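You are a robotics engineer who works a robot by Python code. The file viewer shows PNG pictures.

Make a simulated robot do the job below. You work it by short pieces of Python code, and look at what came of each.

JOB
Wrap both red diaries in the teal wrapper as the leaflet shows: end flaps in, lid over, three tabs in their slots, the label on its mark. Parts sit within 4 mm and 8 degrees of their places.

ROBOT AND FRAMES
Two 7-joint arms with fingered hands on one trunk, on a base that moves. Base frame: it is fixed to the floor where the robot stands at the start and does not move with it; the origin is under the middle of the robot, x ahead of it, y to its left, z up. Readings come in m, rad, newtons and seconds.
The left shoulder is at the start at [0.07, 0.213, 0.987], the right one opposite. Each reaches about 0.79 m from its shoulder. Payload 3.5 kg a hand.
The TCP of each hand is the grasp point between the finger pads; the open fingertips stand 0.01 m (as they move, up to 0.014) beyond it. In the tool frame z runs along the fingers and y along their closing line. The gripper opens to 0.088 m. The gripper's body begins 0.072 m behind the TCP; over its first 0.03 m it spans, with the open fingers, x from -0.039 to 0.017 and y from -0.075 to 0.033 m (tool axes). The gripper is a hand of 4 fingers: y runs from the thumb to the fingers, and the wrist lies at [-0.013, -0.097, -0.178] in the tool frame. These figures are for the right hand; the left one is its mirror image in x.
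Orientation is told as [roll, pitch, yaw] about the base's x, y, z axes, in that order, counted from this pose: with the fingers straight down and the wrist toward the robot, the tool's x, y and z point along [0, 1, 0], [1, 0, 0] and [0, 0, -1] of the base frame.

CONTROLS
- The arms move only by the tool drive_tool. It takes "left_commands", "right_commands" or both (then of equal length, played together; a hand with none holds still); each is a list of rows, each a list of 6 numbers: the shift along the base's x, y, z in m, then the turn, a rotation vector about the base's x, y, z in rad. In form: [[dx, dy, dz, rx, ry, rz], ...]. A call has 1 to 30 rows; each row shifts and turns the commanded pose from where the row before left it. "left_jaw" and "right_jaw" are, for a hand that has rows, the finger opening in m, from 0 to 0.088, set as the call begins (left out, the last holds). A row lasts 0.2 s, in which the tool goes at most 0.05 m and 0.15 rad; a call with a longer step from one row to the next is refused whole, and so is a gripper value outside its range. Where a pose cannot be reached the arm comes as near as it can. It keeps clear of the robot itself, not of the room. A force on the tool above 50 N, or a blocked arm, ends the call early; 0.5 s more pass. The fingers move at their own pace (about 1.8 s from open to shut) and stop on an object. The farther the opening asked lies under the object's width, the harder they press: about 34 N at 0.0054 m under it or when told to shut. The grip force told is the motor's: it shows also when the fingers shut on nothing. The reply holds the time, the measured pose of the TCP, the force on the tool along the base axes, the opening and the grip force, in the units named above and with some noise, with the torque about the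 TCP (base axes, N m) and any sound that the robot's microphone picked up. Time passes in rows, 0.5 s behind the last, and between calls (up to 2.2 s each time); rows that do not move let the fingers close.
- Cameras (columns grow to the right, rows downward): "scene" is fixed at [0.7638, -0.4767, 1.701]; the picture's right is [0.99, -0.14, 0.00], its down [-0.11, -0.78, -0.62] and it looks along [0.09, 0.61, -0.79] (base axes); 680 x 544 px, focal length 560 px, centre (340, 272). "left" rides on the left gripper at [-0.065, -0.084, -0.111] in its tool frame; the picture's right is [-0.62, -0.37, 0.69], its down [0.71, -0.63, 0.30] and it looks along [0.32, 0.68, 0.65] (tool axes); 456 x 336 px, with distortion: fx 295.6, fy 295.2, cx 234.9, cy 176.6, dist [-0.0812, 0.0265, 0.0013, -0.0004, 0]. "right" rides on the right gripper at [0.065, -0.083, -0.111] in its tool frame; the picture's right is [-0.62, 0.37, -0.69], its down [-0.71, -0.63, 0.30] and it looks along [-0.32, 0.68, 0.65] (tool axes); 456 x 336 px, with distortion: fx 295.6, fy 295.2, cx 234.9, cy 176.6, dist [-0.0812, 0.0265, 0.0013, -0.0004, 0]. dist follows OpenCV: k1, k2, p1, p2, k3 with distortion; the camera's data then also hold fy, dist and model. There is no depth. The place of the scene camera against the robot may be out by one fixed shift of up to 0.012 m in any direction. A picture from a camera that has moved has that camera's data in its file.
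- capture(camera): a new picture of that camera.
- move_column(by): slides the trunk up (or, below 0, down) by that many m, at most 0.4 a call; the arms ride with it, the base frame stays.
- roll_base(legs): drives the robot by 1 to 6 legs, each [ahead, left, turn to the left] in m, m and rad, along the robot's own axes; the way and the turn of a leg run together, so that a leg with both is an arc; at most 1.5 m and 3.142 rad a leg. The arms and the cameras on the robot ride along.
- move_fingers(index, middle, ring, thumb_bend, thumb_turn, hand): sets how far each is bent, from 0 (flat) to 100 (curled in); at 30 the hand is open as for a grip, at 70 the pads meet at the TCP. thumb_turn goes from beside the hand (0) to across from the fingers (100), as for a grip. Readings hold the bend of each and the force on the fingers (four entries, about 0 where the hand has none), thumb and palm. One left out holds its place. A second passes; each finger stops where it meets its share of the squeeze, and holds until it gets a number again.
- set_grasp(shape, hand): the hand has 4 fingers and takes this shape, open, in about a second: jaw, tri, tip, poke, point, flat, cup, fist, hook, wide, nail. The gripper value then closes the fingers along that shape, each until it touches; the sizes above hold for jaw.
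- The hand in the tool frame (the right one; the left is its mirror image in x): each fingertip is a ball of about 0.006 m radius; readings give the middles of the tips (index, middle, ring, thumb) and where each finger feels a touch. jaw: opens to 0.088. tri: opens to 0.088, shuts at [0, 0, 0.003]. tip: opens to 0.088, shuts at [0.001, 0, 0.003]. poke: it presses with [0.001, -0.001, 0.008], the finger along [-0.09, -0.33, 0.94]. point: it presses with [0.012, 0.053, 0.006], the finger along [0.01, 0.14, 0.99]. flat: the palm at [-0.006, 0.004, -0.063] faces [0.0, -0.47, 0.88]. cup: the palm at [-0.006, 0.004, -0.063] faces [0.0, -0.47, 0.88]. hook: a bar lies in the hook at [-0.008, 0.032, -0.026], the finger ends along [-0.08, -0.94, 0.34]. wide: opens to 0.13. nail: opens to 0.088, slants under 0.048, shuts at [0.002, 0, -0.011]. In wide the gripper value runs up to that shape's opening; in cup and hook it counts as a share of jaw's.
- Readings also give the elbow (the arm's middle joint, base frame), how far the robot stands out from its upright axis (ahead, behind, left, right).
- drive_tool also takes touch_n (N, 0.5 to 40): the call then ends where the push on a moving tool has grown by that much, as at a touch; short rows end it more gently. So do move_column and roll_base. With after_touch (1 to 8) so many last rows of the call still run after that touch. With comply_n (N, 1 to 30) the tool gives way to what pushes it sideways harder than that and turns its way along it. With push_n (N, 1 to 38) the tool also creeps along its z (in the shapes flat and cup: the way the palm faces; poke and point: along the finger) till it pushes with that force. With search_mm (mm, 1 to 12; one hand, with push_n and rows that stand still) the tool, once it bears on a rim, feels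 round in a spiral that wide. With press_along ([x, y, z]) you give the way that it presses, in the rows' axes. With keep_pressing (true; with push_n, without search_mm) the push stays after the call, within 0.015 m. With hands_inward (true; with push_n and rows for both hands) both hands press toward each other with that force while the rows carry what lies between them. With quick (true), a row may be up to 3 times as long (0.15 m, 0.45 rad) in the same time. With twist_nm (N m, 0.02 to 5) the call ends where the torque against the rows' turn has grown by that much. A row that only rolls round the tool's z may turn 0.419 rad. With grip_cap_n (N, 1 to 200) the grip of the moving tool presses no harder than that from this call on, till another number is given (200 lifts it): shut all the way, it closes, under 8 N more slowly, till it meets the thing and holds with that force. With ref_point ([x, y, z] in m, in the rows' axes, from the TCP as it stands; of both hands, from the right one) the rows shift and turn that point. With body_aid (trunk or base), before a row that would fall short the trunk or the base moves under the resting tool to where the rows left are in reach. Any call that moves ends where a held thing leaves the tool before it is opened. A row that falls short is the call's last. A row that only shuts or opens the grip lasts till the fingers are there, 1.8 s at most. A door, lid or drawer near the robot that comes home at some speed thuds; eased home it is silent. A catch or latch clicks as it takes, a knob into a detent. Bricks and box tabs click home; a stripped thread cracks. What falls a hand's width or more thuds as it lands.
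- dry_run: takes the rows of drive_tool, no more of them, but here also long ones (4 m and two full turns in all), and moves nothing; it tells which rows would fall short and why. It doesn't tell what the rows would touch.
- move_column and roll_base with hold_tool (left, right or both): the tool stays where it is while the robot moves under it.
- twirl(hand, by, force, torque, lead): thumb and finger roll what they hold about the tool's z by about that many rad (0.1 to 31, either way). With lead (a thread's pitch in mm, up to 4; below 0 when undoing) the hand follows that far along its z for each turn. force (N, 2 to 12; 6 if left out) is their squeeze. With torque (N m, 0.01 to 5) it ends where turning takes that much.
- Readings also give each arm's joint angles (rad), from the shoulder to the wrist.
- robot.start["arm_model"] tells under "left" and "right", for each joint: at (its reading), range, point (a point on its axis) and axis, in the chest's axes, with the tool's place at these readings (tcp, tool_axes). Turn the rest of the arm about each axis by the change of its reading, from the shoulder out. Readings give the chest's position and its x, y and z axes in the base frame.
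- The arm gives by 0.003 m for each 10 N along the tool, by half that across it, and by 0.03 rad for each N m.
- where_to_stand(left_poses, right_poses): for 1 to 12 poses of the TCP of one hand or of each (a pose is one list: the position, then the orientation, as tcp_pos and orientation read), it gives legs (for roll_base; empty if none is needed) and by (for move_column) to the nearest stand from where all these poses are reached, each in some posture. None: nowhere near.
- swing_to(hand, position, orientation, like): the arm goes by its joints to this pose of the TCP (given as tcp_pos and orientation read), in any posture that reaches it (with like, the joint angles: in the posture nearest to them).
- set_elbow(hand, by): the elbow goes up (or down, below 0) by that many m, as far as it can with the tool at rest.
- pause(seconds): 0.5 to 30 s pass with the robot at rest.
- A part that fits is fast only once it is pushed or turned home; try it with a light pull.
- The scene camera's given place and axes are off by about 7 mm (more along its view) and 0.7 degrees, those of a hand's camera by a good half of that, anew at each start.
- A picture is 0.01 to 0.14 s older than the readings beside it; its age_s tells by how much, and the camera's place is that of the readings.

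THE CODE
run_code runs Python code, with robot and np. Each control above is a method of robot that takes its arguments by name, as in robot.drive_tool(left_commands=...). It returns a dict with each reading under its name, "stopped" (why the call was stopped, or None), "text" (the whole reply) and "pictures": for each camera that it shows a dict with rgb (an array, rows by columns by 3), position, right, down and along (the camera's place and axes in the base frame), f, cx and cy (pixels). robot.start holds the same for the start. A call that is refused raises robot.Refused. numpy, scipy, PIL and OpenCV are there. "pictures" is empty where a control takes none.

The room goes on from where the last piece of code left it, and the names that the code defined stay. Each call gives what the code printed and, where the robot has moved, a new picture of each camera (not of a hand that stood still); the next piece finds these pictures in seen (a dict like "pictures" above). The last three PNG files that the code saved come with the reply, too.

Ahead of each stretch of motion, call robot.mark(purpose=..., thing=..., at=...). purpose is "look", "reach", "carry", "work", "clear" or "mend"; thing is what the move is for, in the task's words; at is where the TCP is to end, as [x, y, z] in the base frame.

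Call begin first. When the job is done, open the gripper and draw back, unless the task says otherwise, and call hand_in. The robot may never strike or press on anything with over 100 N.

Request:
begin()

```text
The code runs in /workdir/runs/start0.
t: 0.0
left_tcp_pos: [0.4213, 0.1956, 1.0259]
left_orientation: [0.0, -0.002, 0.0]
left_contact_force: [-0.4, -1.0, 0.5]
left_wrist_torque: [0.01, -0.01, 0.0]
left_width: 0.0878
left_gripper_force: 0.1
left_shape: jaw
left_bend: [30.0, 30.0, 30.0, 30.0, 97.0]
left_finger forces: [0.2, 0.1, 0.0, 0.0, 0.0, 0.0]
left_fingertips: [[-0.0056, 0.0492, 0.0017], [0.009, 0.0494, 0.0033], [0.0233, 0.0497, -0.0001], [0.0001, -0.0496, 0.0007]]
left_joint angles: [2.964, 0.684, 0.925, 2.086, 1.183, -0.421, -0.272]
left_elbow: [0.1305, 0.3837, 1.2234]
right_tcp_pos: [0.5053, -0.2449, 1.0026]
right_orientation: [0.0, 0.003, 0.0]
right_contact_force: [0.0, 0.4, 0.0]
right_wrist_torque: [-0.01, -0.03, 0.01]
right_width: 0.0878
right_gripper_force: 0.2
right_shape: jaw
right_bend: [30.0, 30.0, 30.0, 30.0, 97.0]
right_finger forces: [0.0, 0.0, 0.0, 0.0, 0.1, 0.0]
right_fingertips: [[0.0055, 0.0495, 0.0023], [-0.0089, 0.0496, 0.0031], [-0.0235, 0.0502, -0.0002], [0.0008, -0.0507, 0.0011]]
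right_joint angles: [2.965, 0.483, 0.408, 1.862, 0.695, -0.433, -0.389]
right_elbow: [0.1432, -0.3396, 1.2437]
trunk travel left (down, up): [-0.55, 0.29]
robot x, y, heading: [-0.0, -0.0019, 0.002]
stands out: [0.569, 0.265, 0.456, 0.413]
chest position: [0.0015, -0.0002, 0.9858]
chest axes: [[1.0, 0.0, -0.0022], [0.0, 1.0, 0.0], [0.0022, 0.0, 1.0]]
at 0 s; pictures: scene, right, left
```

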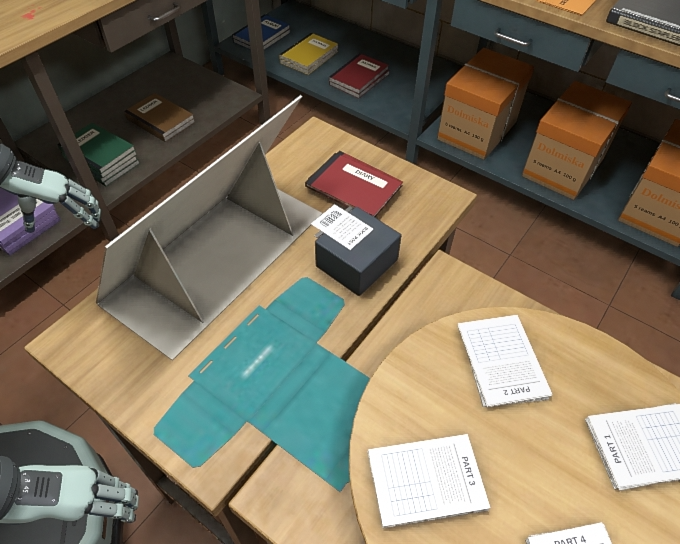

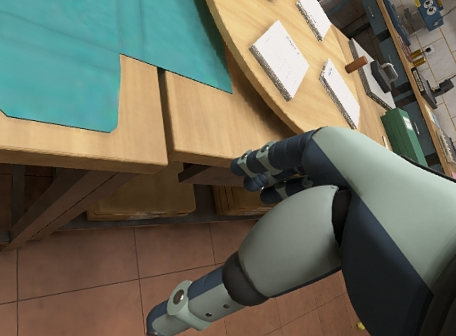

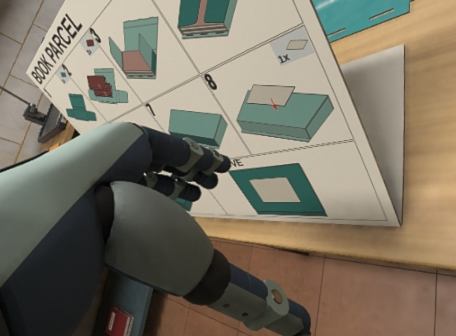

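```python
import numpy as np, cv2
from PIL import Image
print(robot.start.keys())
P=robot.start['pictures']
for k,v in P.items():
    print(k,{a:(b if a!='rgb' else b.shape) for a,b in v.items()})
def save(rgb,name,scale=2,box=None):
    im=Image.fromarray(np.asarray(rgb).astype(np.uint8))
    if box: im=im.crop(box)
    im=im.resize((int(im.width*scale),int(im.height*scale)),Image.LANCZOS); im.save(name)
save(P['scene']['rgb'],'s0.png',2.5)
save(P['left']['rgb'],'l0.png',3)
save(P['right']['rgb'],'r0.png',3)
print(robot.start['arm_model'])
```

```text
dict_keys(['stopped', 'text', 't', 'left_tcp_pos', 'left_orientation', 'left_contact_force', 'left_wrist_torque', 'left_width', 'left_gripper_force', 'left_shape', 'left_bend', 'left_finger forces', 'left_fingertips', 'left_joint angles', 'left_elbow', 'right_tcp_pos', 'right_orientation', 'right_contact_force', 'right_wrist_torque', 'right_width', 'right_gripper_force', 'right_shape', 'right_bend', 'right_finger forces', 'right_fingertips', 'right_joint angles', 'right_elbow', 'trunk travel left (down, up)', 'robot x, y, heading', 'stands out', 'chest position', 'chest axes', 'pictures', 'arm_model'])
scene {'position': array([ 0.7638, -0.4767,  1.701 ]), 'right': array([ 0.9895, -0.1443,  0.    ]), 'down': array([-0.1138, -0.7801, -0.6152]), 'along': array([ 0.0888,  0.6088, -0.7884]), 'f': 560.0, 'cx': 340.0, 'cy': 272.0, 'age_s': 0.048, 'rgb': (544, 680, 3)}
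right {'position': array([ 0.4212, -0.1797,  1.1145]), 'right': array([ 0.3692, -0.6199,  0.6923]), 'down': array([-0.6309, -0.7142, -0.3031]), 'along': array([ 0.6824, -0.3248, -0.6549]), 'f': 295.6, 'cx': 234.9, 'cy': 176.6, 'fy': 295.2, 'dist': array([-0.0812,  0.0265,  0.0013, -0.0004,  0.    ]), 'model': 'radial', 'age_s': 0.02, 'rgb': (336, 456, 3)}
left {'position': array([0.338 , 0.131 , 1.1376]), 'right': array([-0.3683, -0.62  , -0.6927]), 'down': array([-0.6306,  0.7141, -0.3039]), 'along': array([ 0.6832,  0.3249, -0.6541]), 'f': 295.6, 'cx': 234.9, 'cy': 176.6, 'fy': 295.2, 'dist': array([-0.0812,  0.0265,  0.0013, -0.0004,  0.    ]), 'model': 'radial', 'age_s': 0.041, 'rgb': (336, 456, 3)}
{'left': {'at': [2.96357, 0.68417, 0.9252, 2.08567, 1.18246, -0.41993, -0.27227], 'range': [[-1.15192, 2.96706], [-0.40143, 2.56563], [-2.56563, 2.56563], [0.03491, 2.51327], [-1.46608, 1.46608], [-2.00713, 2.00713], [-3.00197, 3.00197]], 'point': [[0.0679, 0.1454, 0.0003], [0.0679, 0.2129, 0.0003], [0.0799, 0.2688, 0.0679], [0.1275, 0.3815, 0.2368], [0.2571, 0.2003, 0.2539], [0.3197, 0.2082, 0.2185], [0.353, 0.2082, 0.1748]], 'axis': [[0.0, -1.0, 0.0], [-0.9846, 0.0, 0.1749], [-0.1355, -0.6321, -0.763], [0.7199, 0.4662, -0.5141], [0.4531, 0.2454, 0.857], [0.2141, -0.9632, 0.1626], [-0.6054, -0.0002, 0.7959]], 'slides': [False, False, False, False, False, False, False], 'tcp': [0.4174, 0.1956, 0.0412], 'tool_axes': [[0.0, 1.0, 0.0002], [1.0, 0.0, 0.0045], [0.0045, 0.0002, -1.0]]}, 'right': {'at': [2.96462, 0.48363, 0.40806, 1.86157, 0.69482, -0.43214, -0.38956], 'range': [[-1.15192, 2.96706], [-0.40143, 2.56563], [-2.56563, 2.56563], [0.03491, 2.51327], [-1.46608, 1.46608], [-2.00713, 2.00713], [-3.00197, 3.00197]], 'point': [[0.0679, -0.1454, 0.0003], [0.0679, -0.2129, 0.0003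], [0.0815, -0.2541, 0.0775], [0.1404, -0.3399, 0.2582], [0.3413, -0.2458, 0.2318], [0.4033, -0.2573, 0.1965], [0.4366, -0.2573, 0.1526]], 'axis': [[0.0, -1.0, 0.0], [0.9848, 0.0, -0.174], [0.154, -0.465, 0.8718], [-0.3166, 0.8126, 0.4893], [-0.4159, 0.3447, -0.8415], [-0.3027, -0.9251, -0.2293], [0.6045, -0.0003, -0.7966]], 'slides': [False, False, False, False, False, False, False], 'tcp': [0.5008, -0.2448, 0.019], 'tool_axes': [[0.0002, 1.0, -0.0003], [1.0, -0.0002, 0.0034], [0.0034, -0.0003, -1.0]]}}
at 0 s; pictures: s0.png, l0.png, r0.png
```

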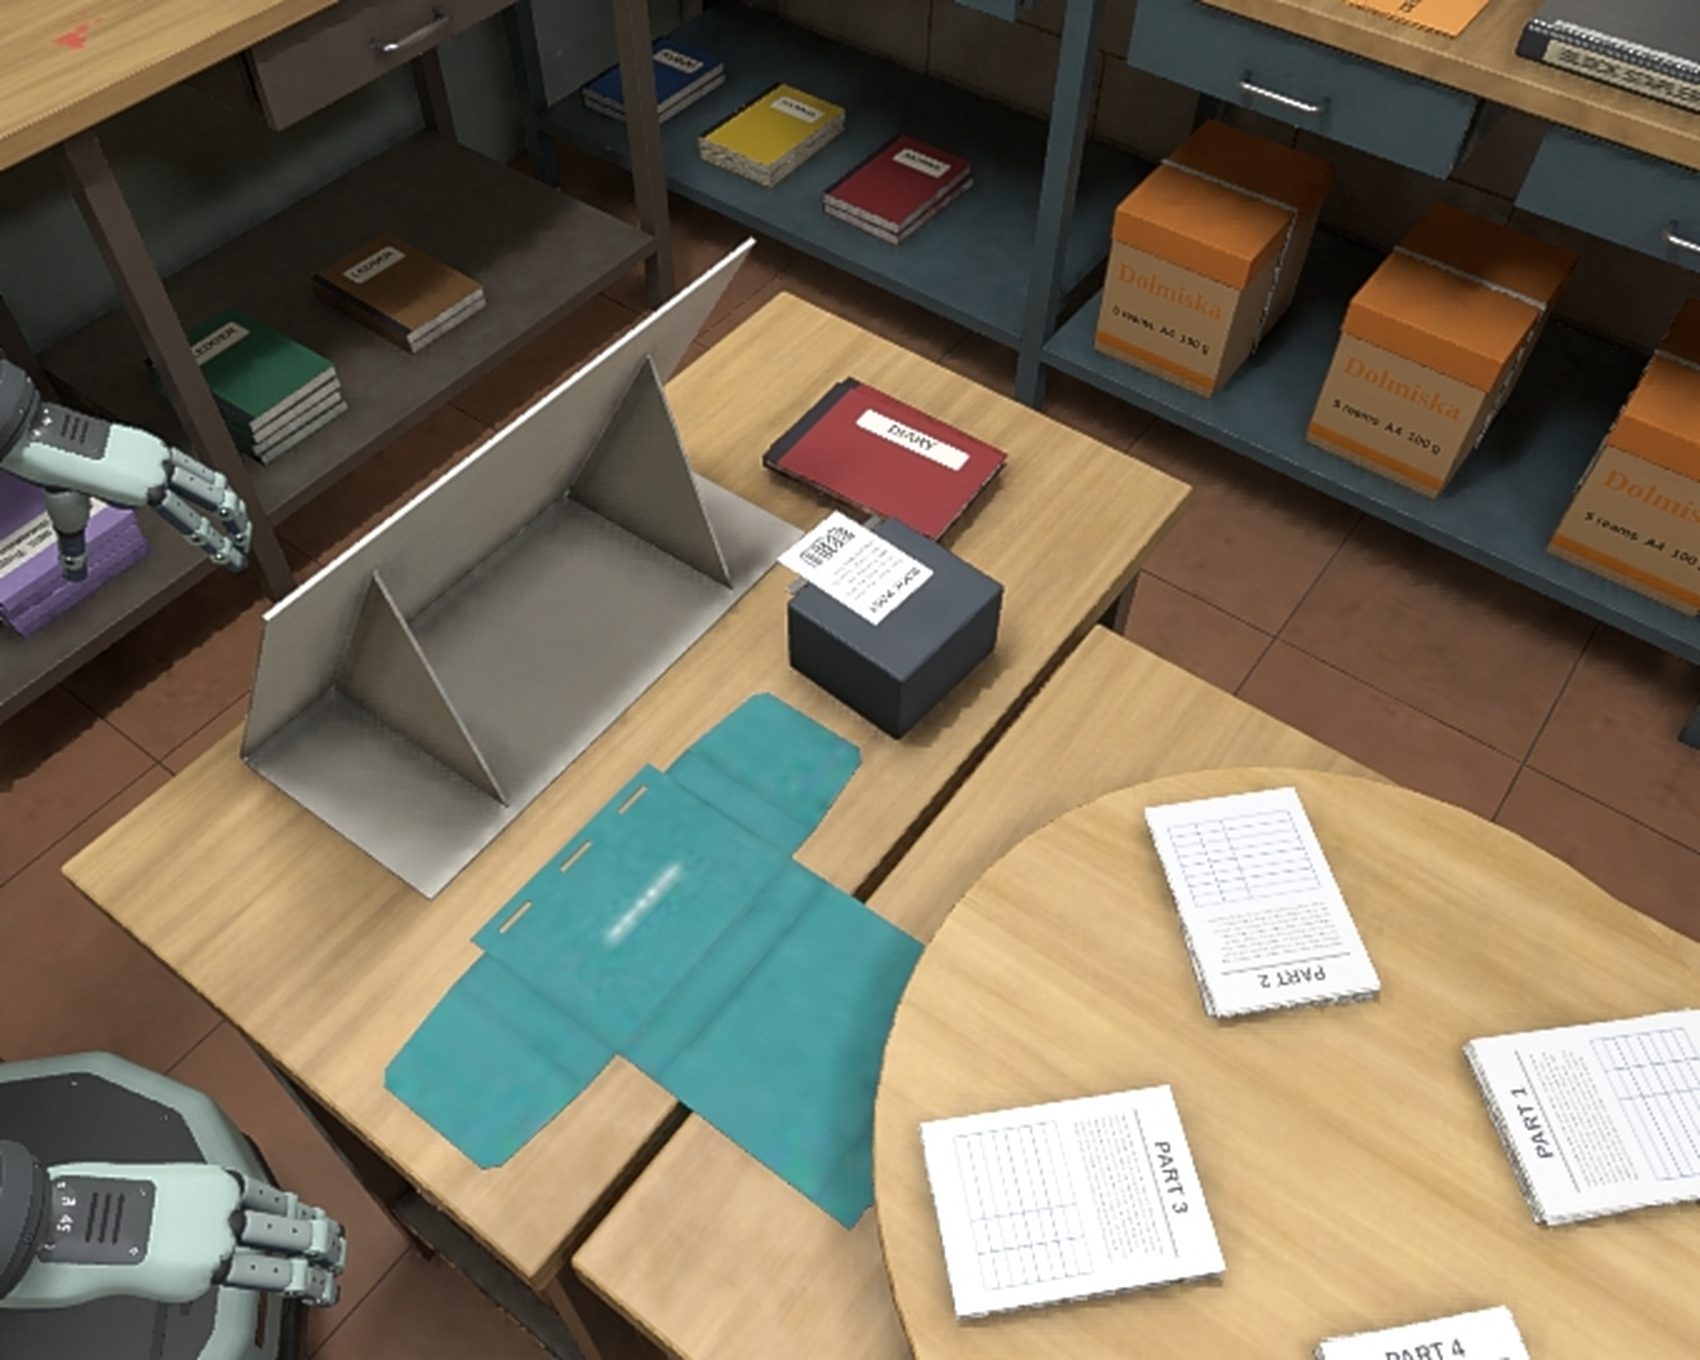

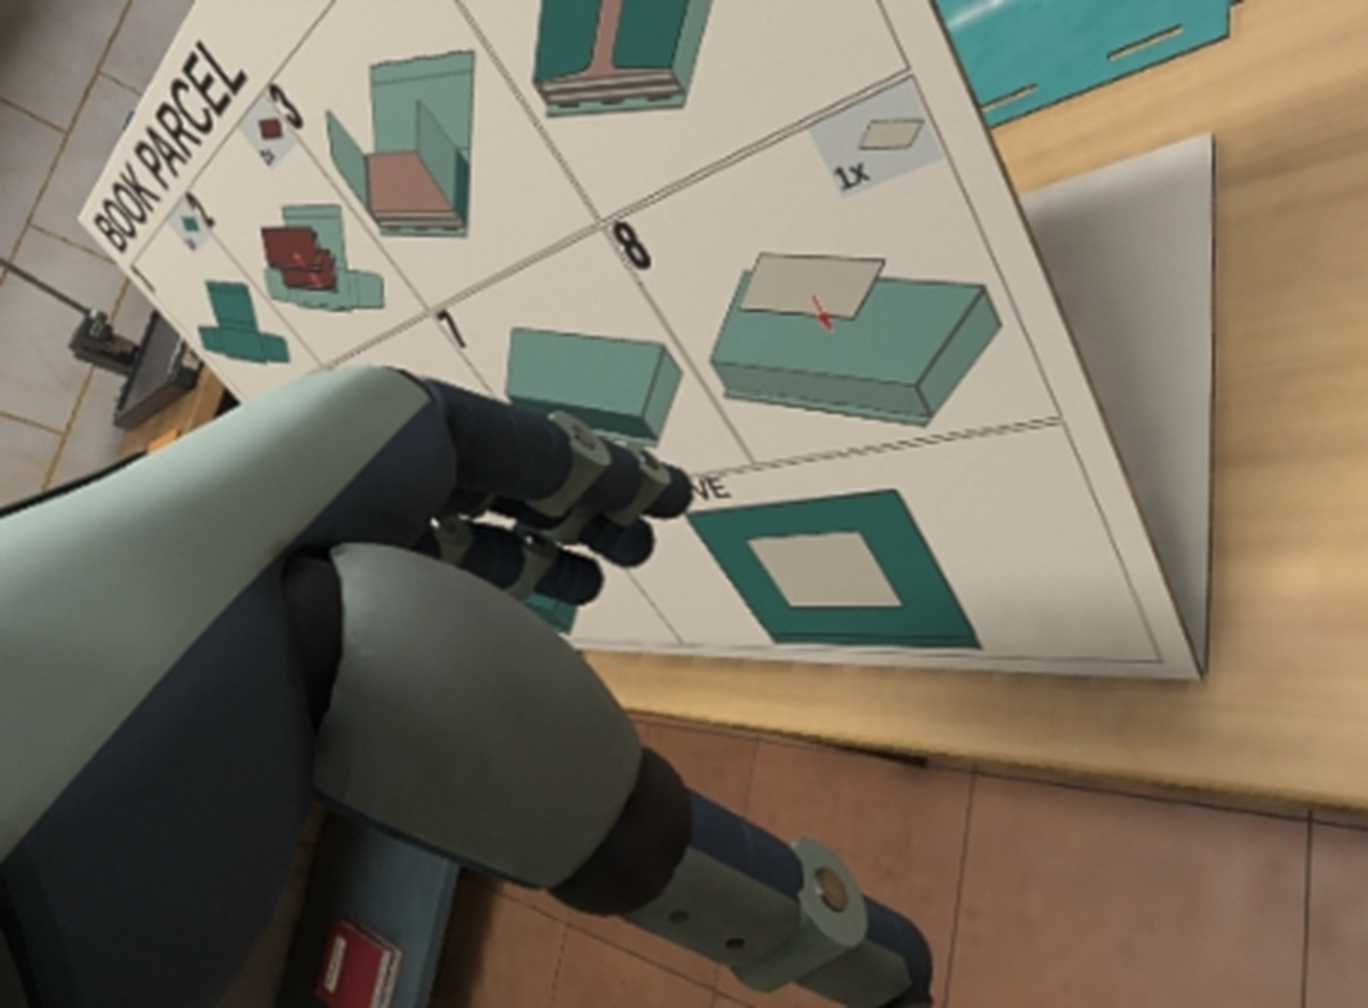

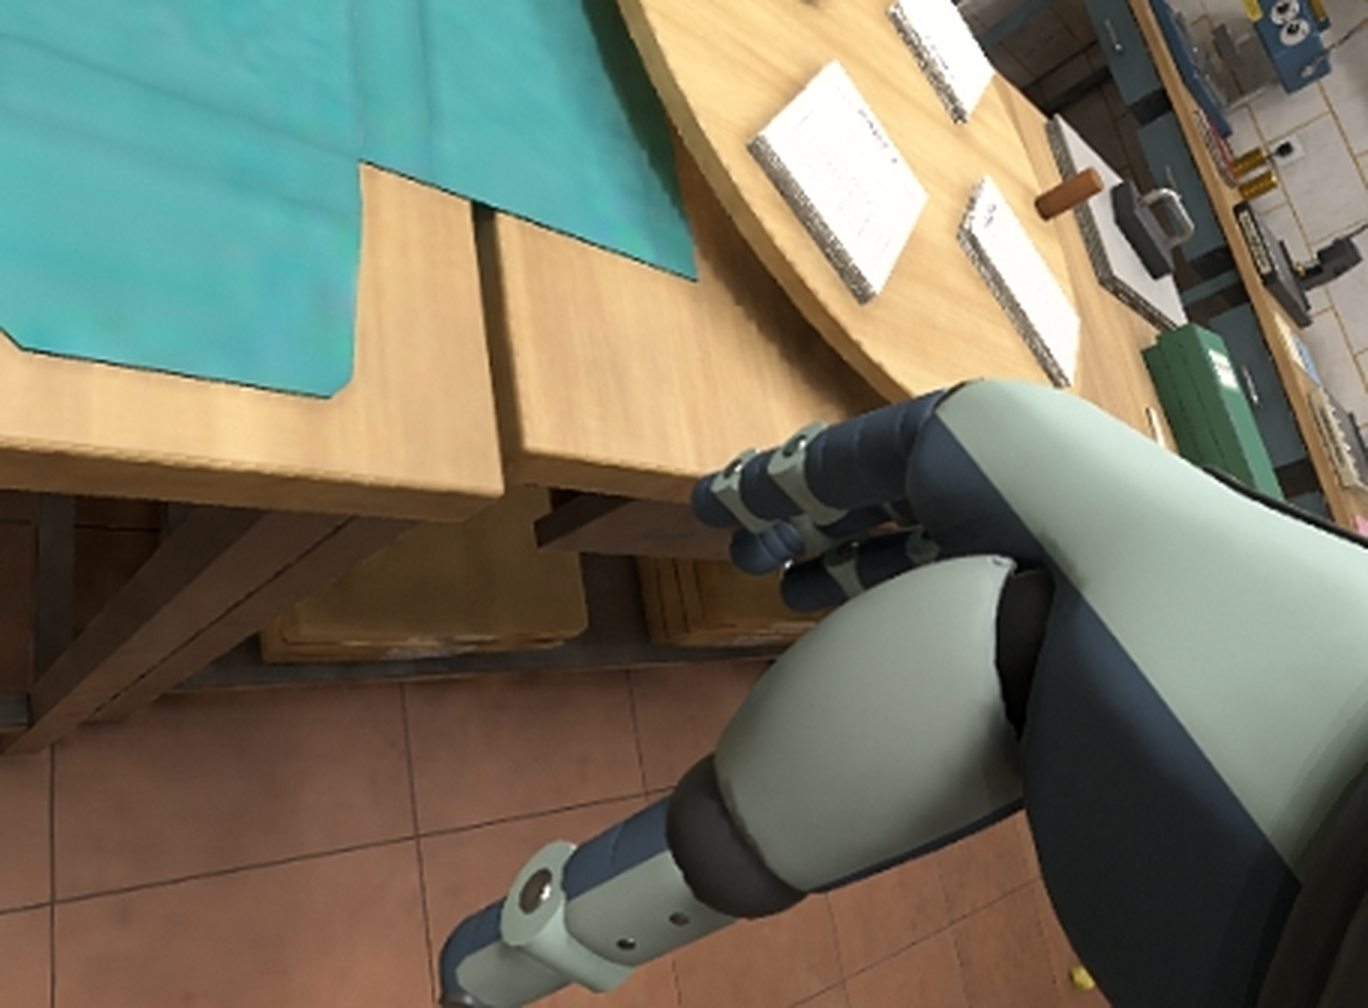

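```python
def ray(cam,u,v):
    f=cam['f']; fy=cam.get('fy',f)
    if 'dist' in cam:
        K=np.array([[f,0,cam['cx']],[0,fy,cam['cy']],[0,0,1]])
        p=cv2.undistortPointsIter(np.array([[[u,v]]],float),K,np.array(cam['dist'],float),None,None,(cv2.TERM_CRITERIA_COUNT|cv2.TERM_CRITERIA_EPS,50,1e-9))[0,0]
    else: p=[(u-cam['cx'])/f,(v-cam['cy'])/fy]
    d=np.array(cam['along'])+p[0]*np.array(cam['right'])+p[1]*np.array(cam['down'])
    return np.array(cam['position'],float),d/np.linalg.norm(d)
def onz(cam,u,v,z):
    o,d=ray(cam,u,v); return o+d*(z-o[2])/d[2]
def proj(cam,p):
    p=np.atleast_2d(p)-np.array(cam['position'])
    x=p@cam['right'];y=p@cam['down'];z=p@cam['along']
    x=x/z;y=y/z
    if 'dist' in cam:
        k1,k2,p1,p2,k3=cam['dist'];r2=x*x+y*y
        g=1+k1*r2+k2*r2**2+k3*r2**3
        x,y=x*g+2*p1*x*y+p2*(r2+2*x*x),y*g+p1*(r2+2*y*y)+2*p2*x*y
    return np.stack([cam['cx']+cam['f']*x,cam['cy']+cam.get('fy',cam['f'])*y],-1)
def tri(*obs):
    A=np.zeros((3,3));b=np.zeros(3);rs=[]
    for cam,u,v in obs:
        o,d=ray(cam,u,v);M=np.eye(3)-np.outer(d,d);A+=M;b+=M@o;rs.append((o,M))
    p=np.linalg.solve(A,b)
    return p,[float(np.linalg.norm(M@(p-o))) for o,M in rs]
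np.set_printoptions(precision=4,suppress=True,linewidth=150)
S0=P['scene'];R0=P['right'];L0=P['left']
def sc(x,y,s): return ((x+.5)/s-.5,(y+.5)/s-.5)
for a,b in [((617,1053),(360,160)),((851,1229),(697,280)),((483,1169),(332,398)),((386,1089),(22,349)),((535,1282),(503,497))]:
    print(tri((S0,*sc(*a,2.5)),(R0,*sc(*b,3))))
for a,b in [((431,898),(1213,133)),((241,757),(1203,678)),((471,940),(1229,36)),((752,239),(79,217))]:
    print(tri((S0,*sc(*a,2.5)),(L0,*sc(*b,3))))
save(S0['rgb'],'s1.png',5,(130,250,400,510))
save(S0['rgb'],'s2.png',8,(290,135,440,305))
```

```text
(array([ 0.6703, -0.1067,  0.868 ]), [0.0021043197985632016, 0.002104319798563181])
(array([ 0.7999, -0.2298,  0.8612]), [0.0005739582258576602, 0.0005739582258576532])
(array([ 0.5891, -0.1663,  0.8698]), [5.3347062658280985e-05, 5.334706265821469e-05])
(array([ 0.5306, -0.1103,  0.8739]), [0.0004279558555966322, 0.00042795585559658625])
(array([ 0.618 , -0.2303,  0.8595]), [0.0015864653062746799, 0.0015864653062747198])
(array([0.5536, 0.0218, 0.8735]), [0.0015307444147752208, 0.001530744414775317])
(array([0.4194, 0.1497, 0.8854]), [0.0023014114183266864, 0.0023014114183267306])
(array([ 0.5802, -0.0115,  0.8702]), [0.0019053298892158974, 0.001905329889216021])
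(array([0.8174, 0.3436, 1.1304]), [0.006012174059431913, 0.006012174059432017])
at 0 s; pictures: s1.png, s2.png
```

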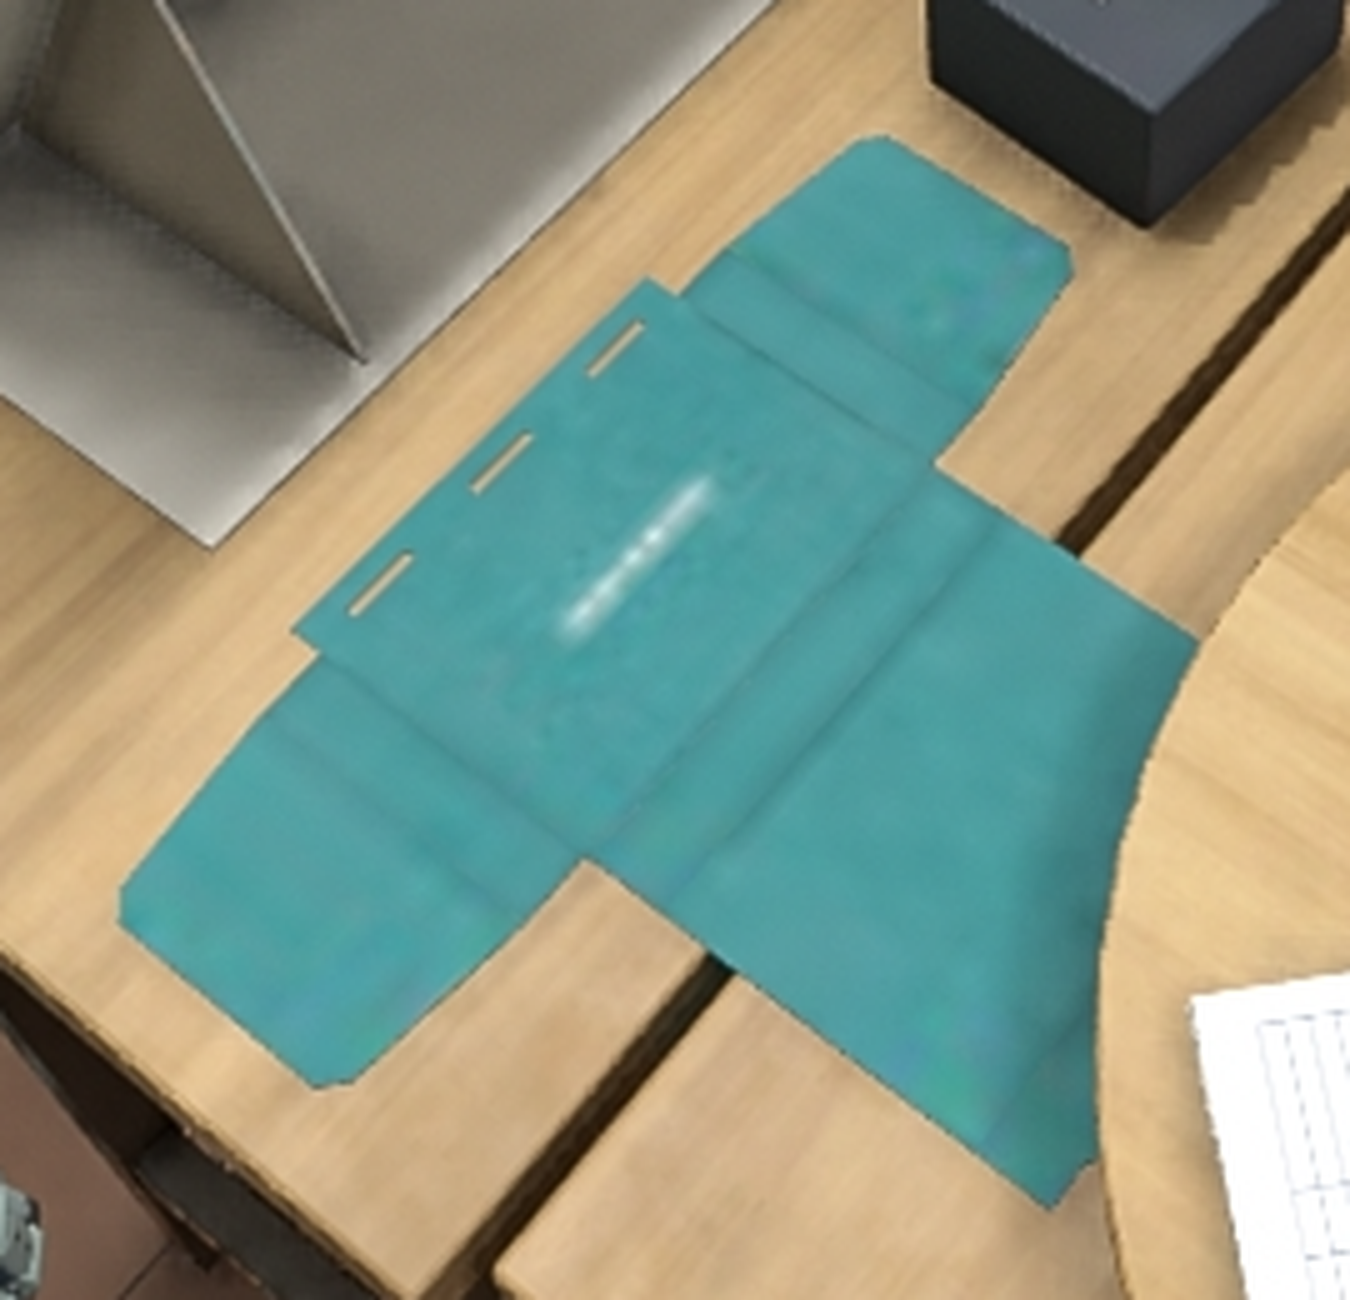

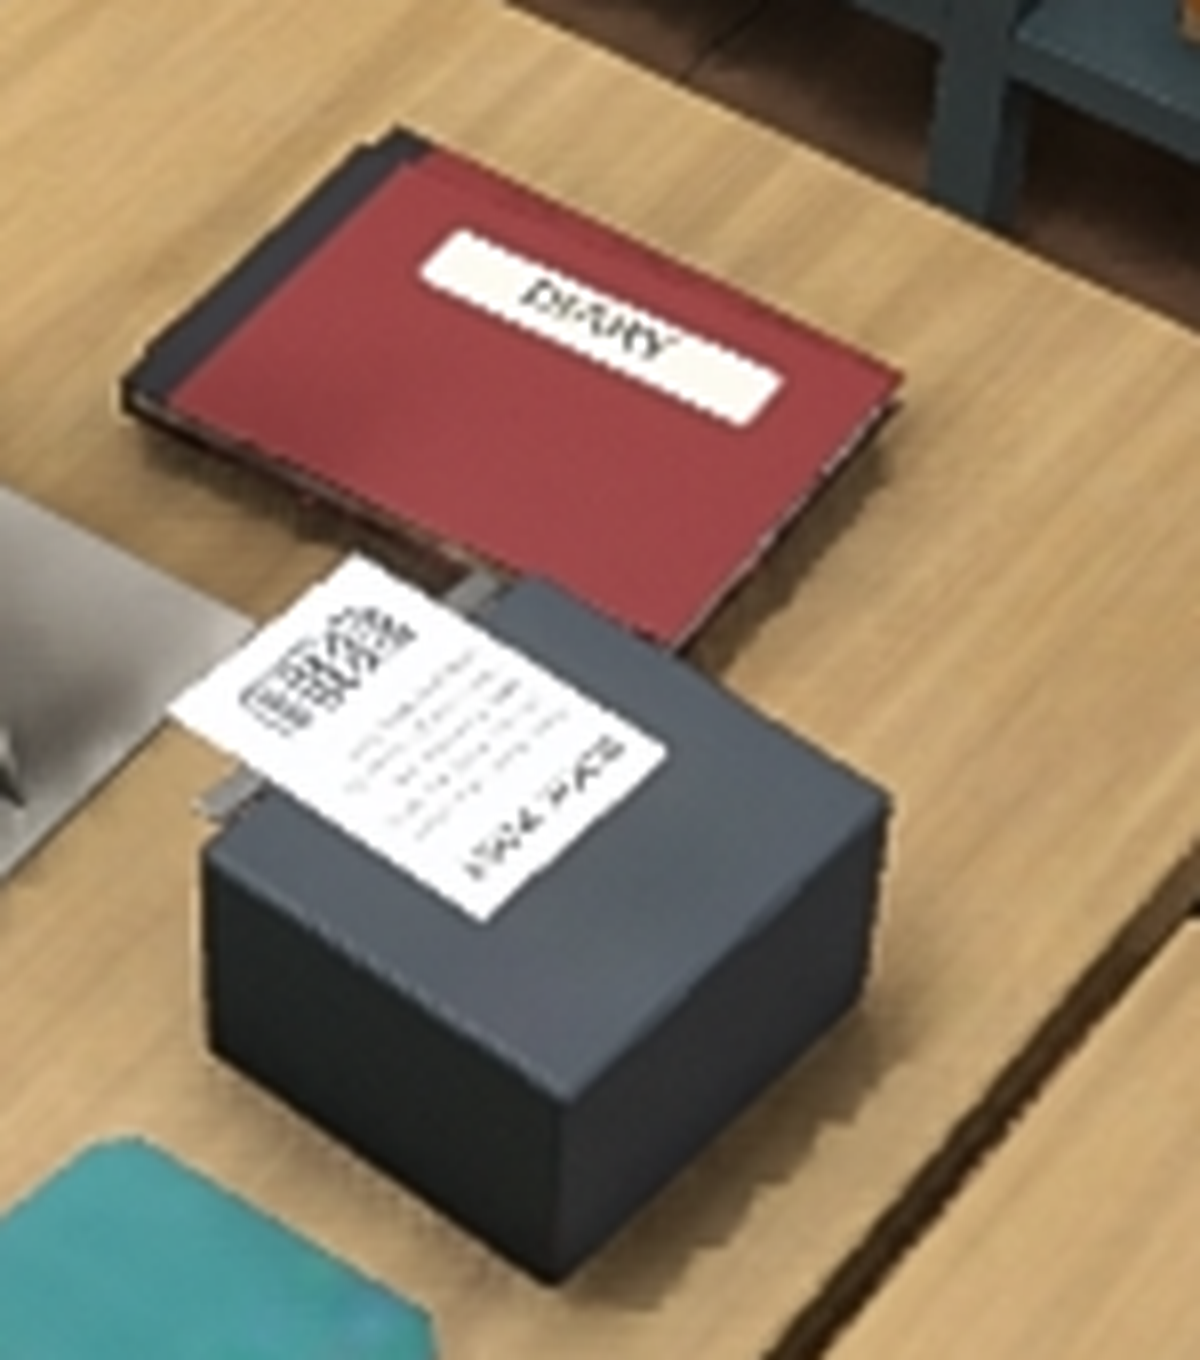

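```python
def warp(cam,o,ex,ey,xr,yr,res=0.001):
    xs=np.arange(xr[0],xr[1],res);ys=np.arange(yr[1],yr[0],-res)
    X,Y=np.meshgrid(xs,ys)
    pts=np.array(o)+X.reshape(-1,1)*np.array(ex)+Y.reshape(-1,1)*np.array(ey)
    uv=proj(cam,pts).astype(np.float32).reshape(len(ys),len(xs),2)
    dep=((pts-cam['position'])@cam['along']).reshape(len(ys),len(xs))
    rel=pts-cam['position']; r=np.hypot(rel@cam['right'],rel@cam['down']).reshape(dep.shape)/np.maximum(dep,1e-6)
    uv[(dep<=0)|(r>1.3)]=-100
    return cv2.remap(np.asarray(cam['rgb']).astype(np.uint8),uv[...,0],uv[...,1],cv2.INTER_CUBIC)
def grid(im,xr,yr,res,step,col=(255,255,0),alpha=.35):
    im=im.copy();ov=im.copy()
    for x in np.arange(np.ceil(xr[0]/step)*step,xr[1],step):
        c=int(round((x-xr[0])/res));cv2.line(ov,(c,0),(c,im.shape[0]),col,1)
    for y in np.arange(np.ceil(yr[0]/step)*step,yr[1],step):
        c=int(round((yr[1]-y)/res));cv2.line(ov,(0,c),(im.shape[1],c),col,1)
    im=cv2.addWeighted(ov,alpha,im,1-alpha,0)
    for x in np.arange(np.ceil(xr[0]/step)*step,xr[1],step):
        c=int(round((x-xr[0])/res));cv2.putText(im,'%.2f'%x,(c+2,12),0,0.4,(255,255,255),1)
    for y in np.arange(np.ceil(yr[0]/step)*step,yr[1],step):
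        c=int(round((yr[1]-y)/res));cv2.putText(im,'%.2f'%y,(2,c-2),0,0.4,(255,255,255),1)
    return im
ZT=0.868
xr=(0.1,1.4);yr=(-0.45,0.85)
Image.fromarray(grid(warp(S0,[0,0,ZT],[1,0,0],[0,1,0],xr,yr),xr,yr,.001,.1)).save('top.png')
A=np.array([0.4194,0.1497,0.8854]);
B=onz(S0,*sc(268,617,2.5),1.1304);C=np.array([0.8174,0.3436,1.1304])
print(onz(S0,*sc(241,757,2.5),0.872),B,C)
A=onz(S0,*sc(241,757,2.5),0.872)
ex=(C-B)/np.linalg.norm(C-B);ey=B-A;ey-=ex*(ey@ex);print(np.linalg.norm(ey),np.linalg.norm(C-B),ex);ey/=np.linalg.norm(ey)
Image.fromarray(warp(L0,A,-ex,ey,(-0.55,0.05),(-0.03,0.35),0.0004)).save('leaf.png')
```

```text
[0.4124 0.1579 0.872 ] [0.5252 0.0519 1.1304] [0.8174 0.3436 1.1304]
0.301184430670101 0.4128620387922447 [0.7076 0.7066 0.    ]
at 0 s; pictures: top.png, leaf.png
```

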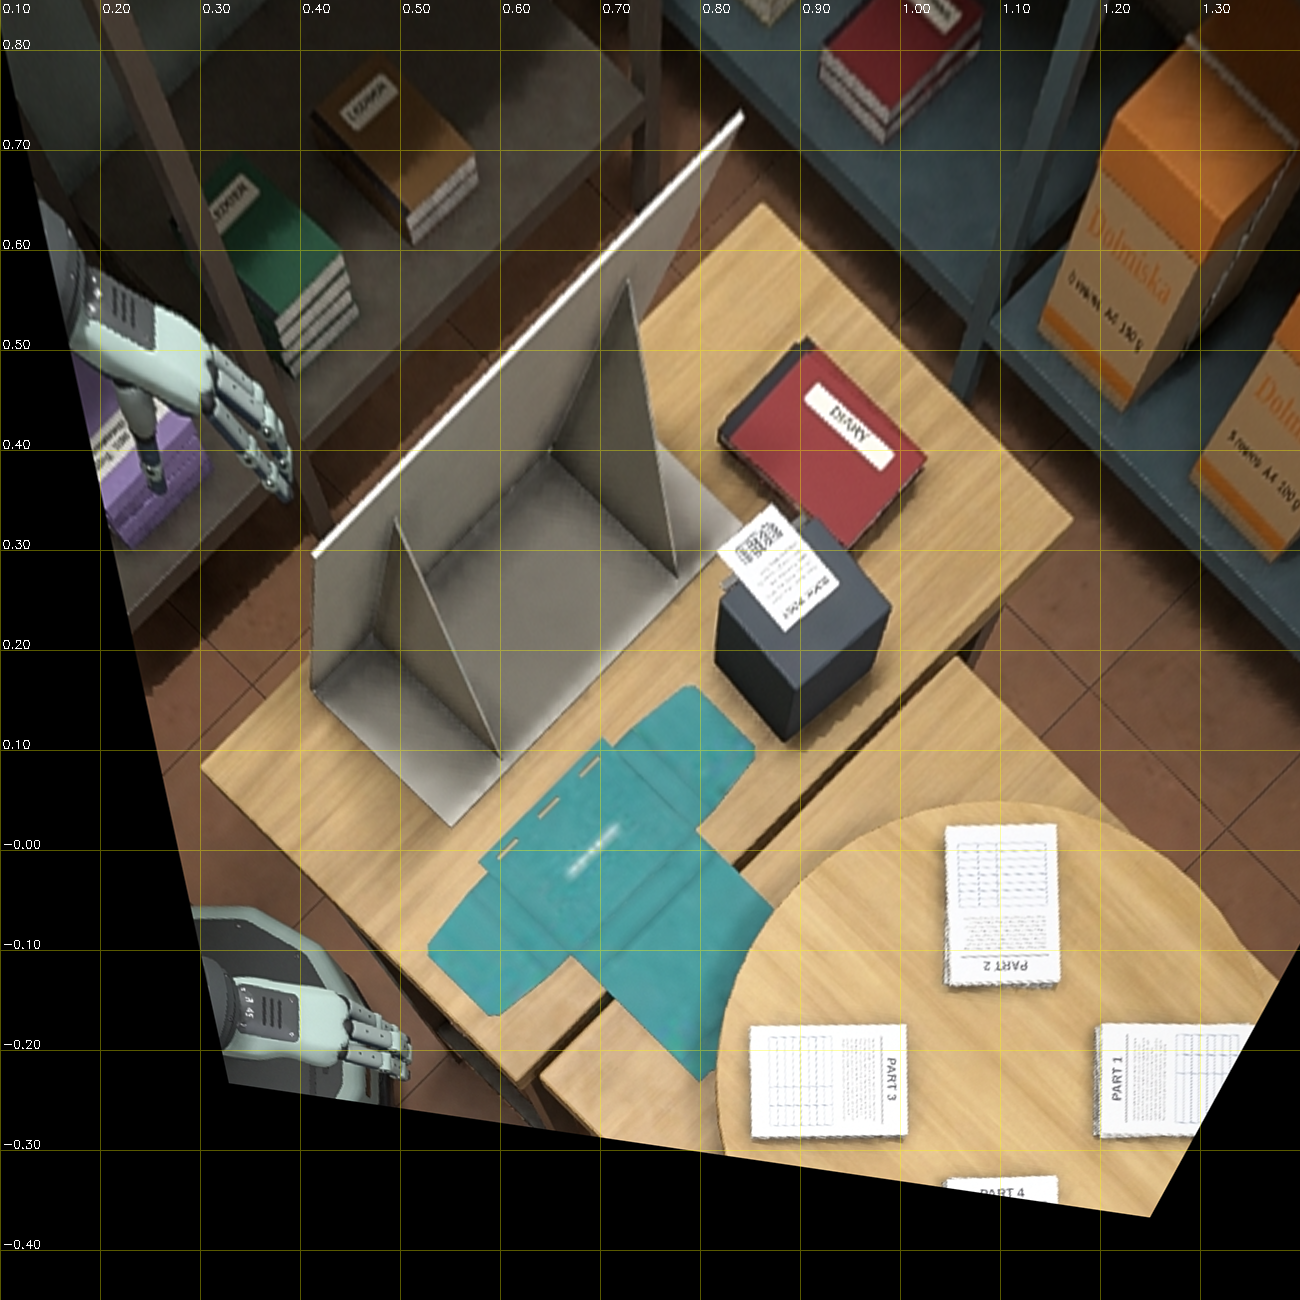

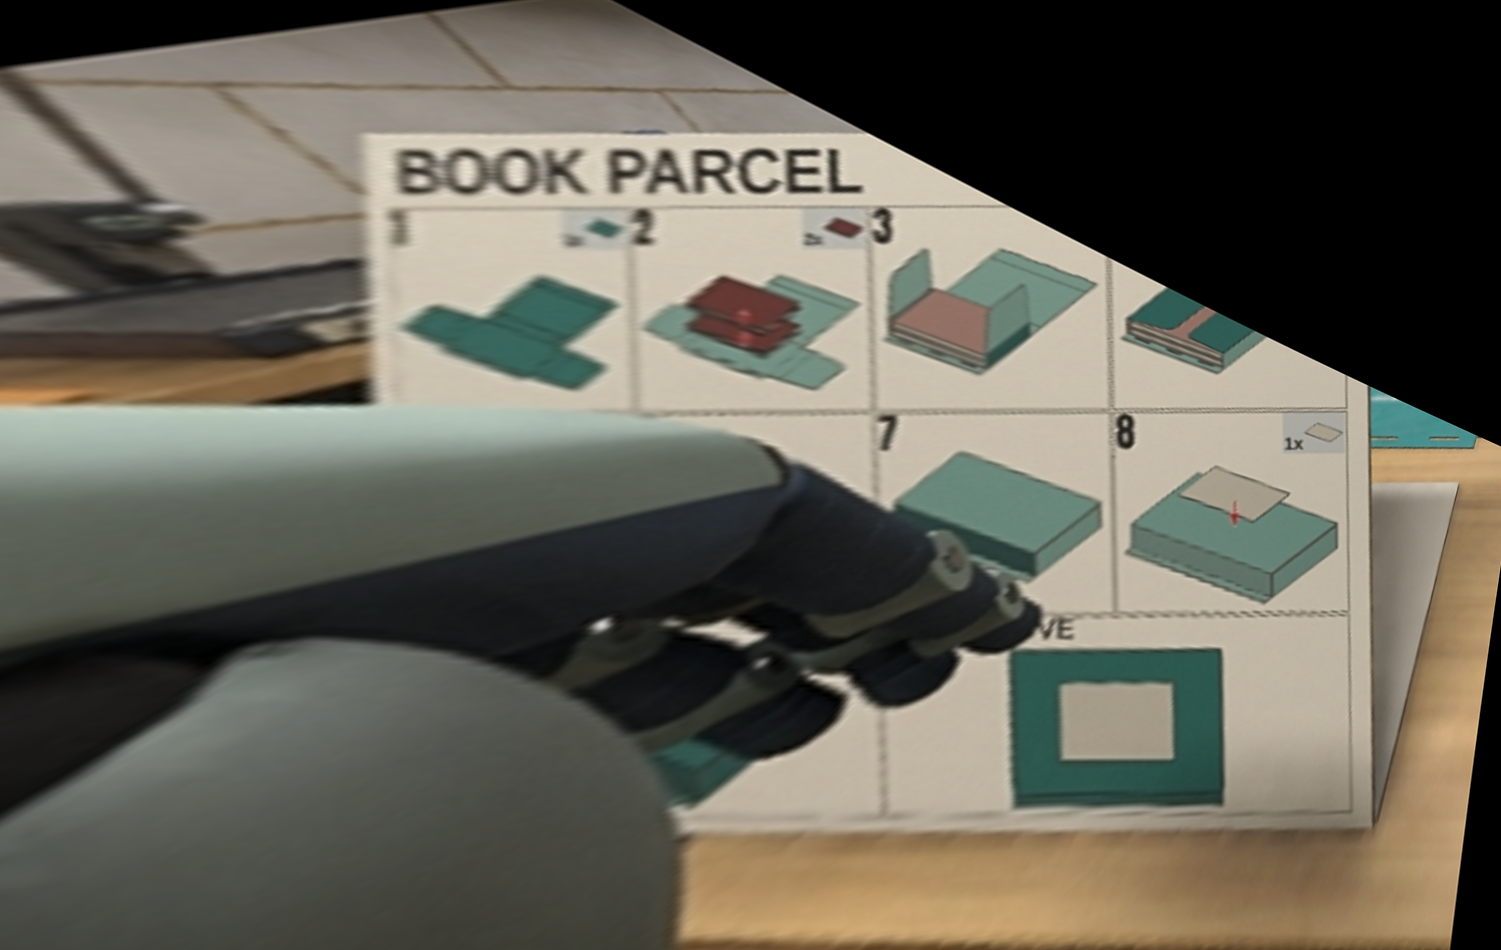

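```python
for a,b in [((920,1124),(836,60)),((957,1316),(750,145)),((1225,1270),(872,295)),((1170,1086),(928,195))]:
    for bb in [(836,60),(750,145),(872,295),(928,195)]:
        p,e=tri((S0,*sc(*a,2.5)),(R0,*sc(*bb,3)))
        if e[0]<0.01: print(a,bb,p,e)
O=np.array([0.301,0.085,0]);c45=np.sqrt(.5)
U=np.array([c45,c45,0]);V=np.array([c45,-c45,0]);Z=np.array([0,0,1.])
xr=(-0.6,2.0);yr=(-0.6,2.0)
Image.fromarray(grid(warp(S0,[0,0,0],[1,0,0],[0,1,0],xr,yr,.002),xr,yr,.002,.2)).save('floor.png')
xr=(-0.1,0.9);yr=(-0.9,0.1)
a=grid(warp(R0,O+[0,0,ZT],U,-V,xr,yr,.001),xr,yr,.001,.1)
Image.fromarray(a).save('topR.png')
a=grid(warp(S0,O+[0,0,ZT],U,-V,xr,yr,.001),xr,yr,.001,.1)
Image.fromarray(a).save('topS.png')
```

```text
(920, 1124) (836, 60) [ 0.8421 -0.1997  0.9609] [0.009529147602347864, 0.009529147602347972]
(920, 1124) (750, 145) [ 0.8451 -0.1937  0.9063] [0.003528834527233443, 0.003528834527233433]
(957, 1316) (872, 295) [ 0.8471 -0.2956  0.91  ] [0.0003832941237979667, 0.0003832941237979838]
(1225, 1270) (928, 195) [ 0.9936 -0.2952  0.9122] [0.0007287113215912477, 0.0007287113215912721]
(1170, 1086) (836, 60) [ 0.9931 -0.193   0.9119] [0.0020212785976447246, 0.002021278597644718]
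at 0 s; pictures: floor.png, topR.png, topS.png
```

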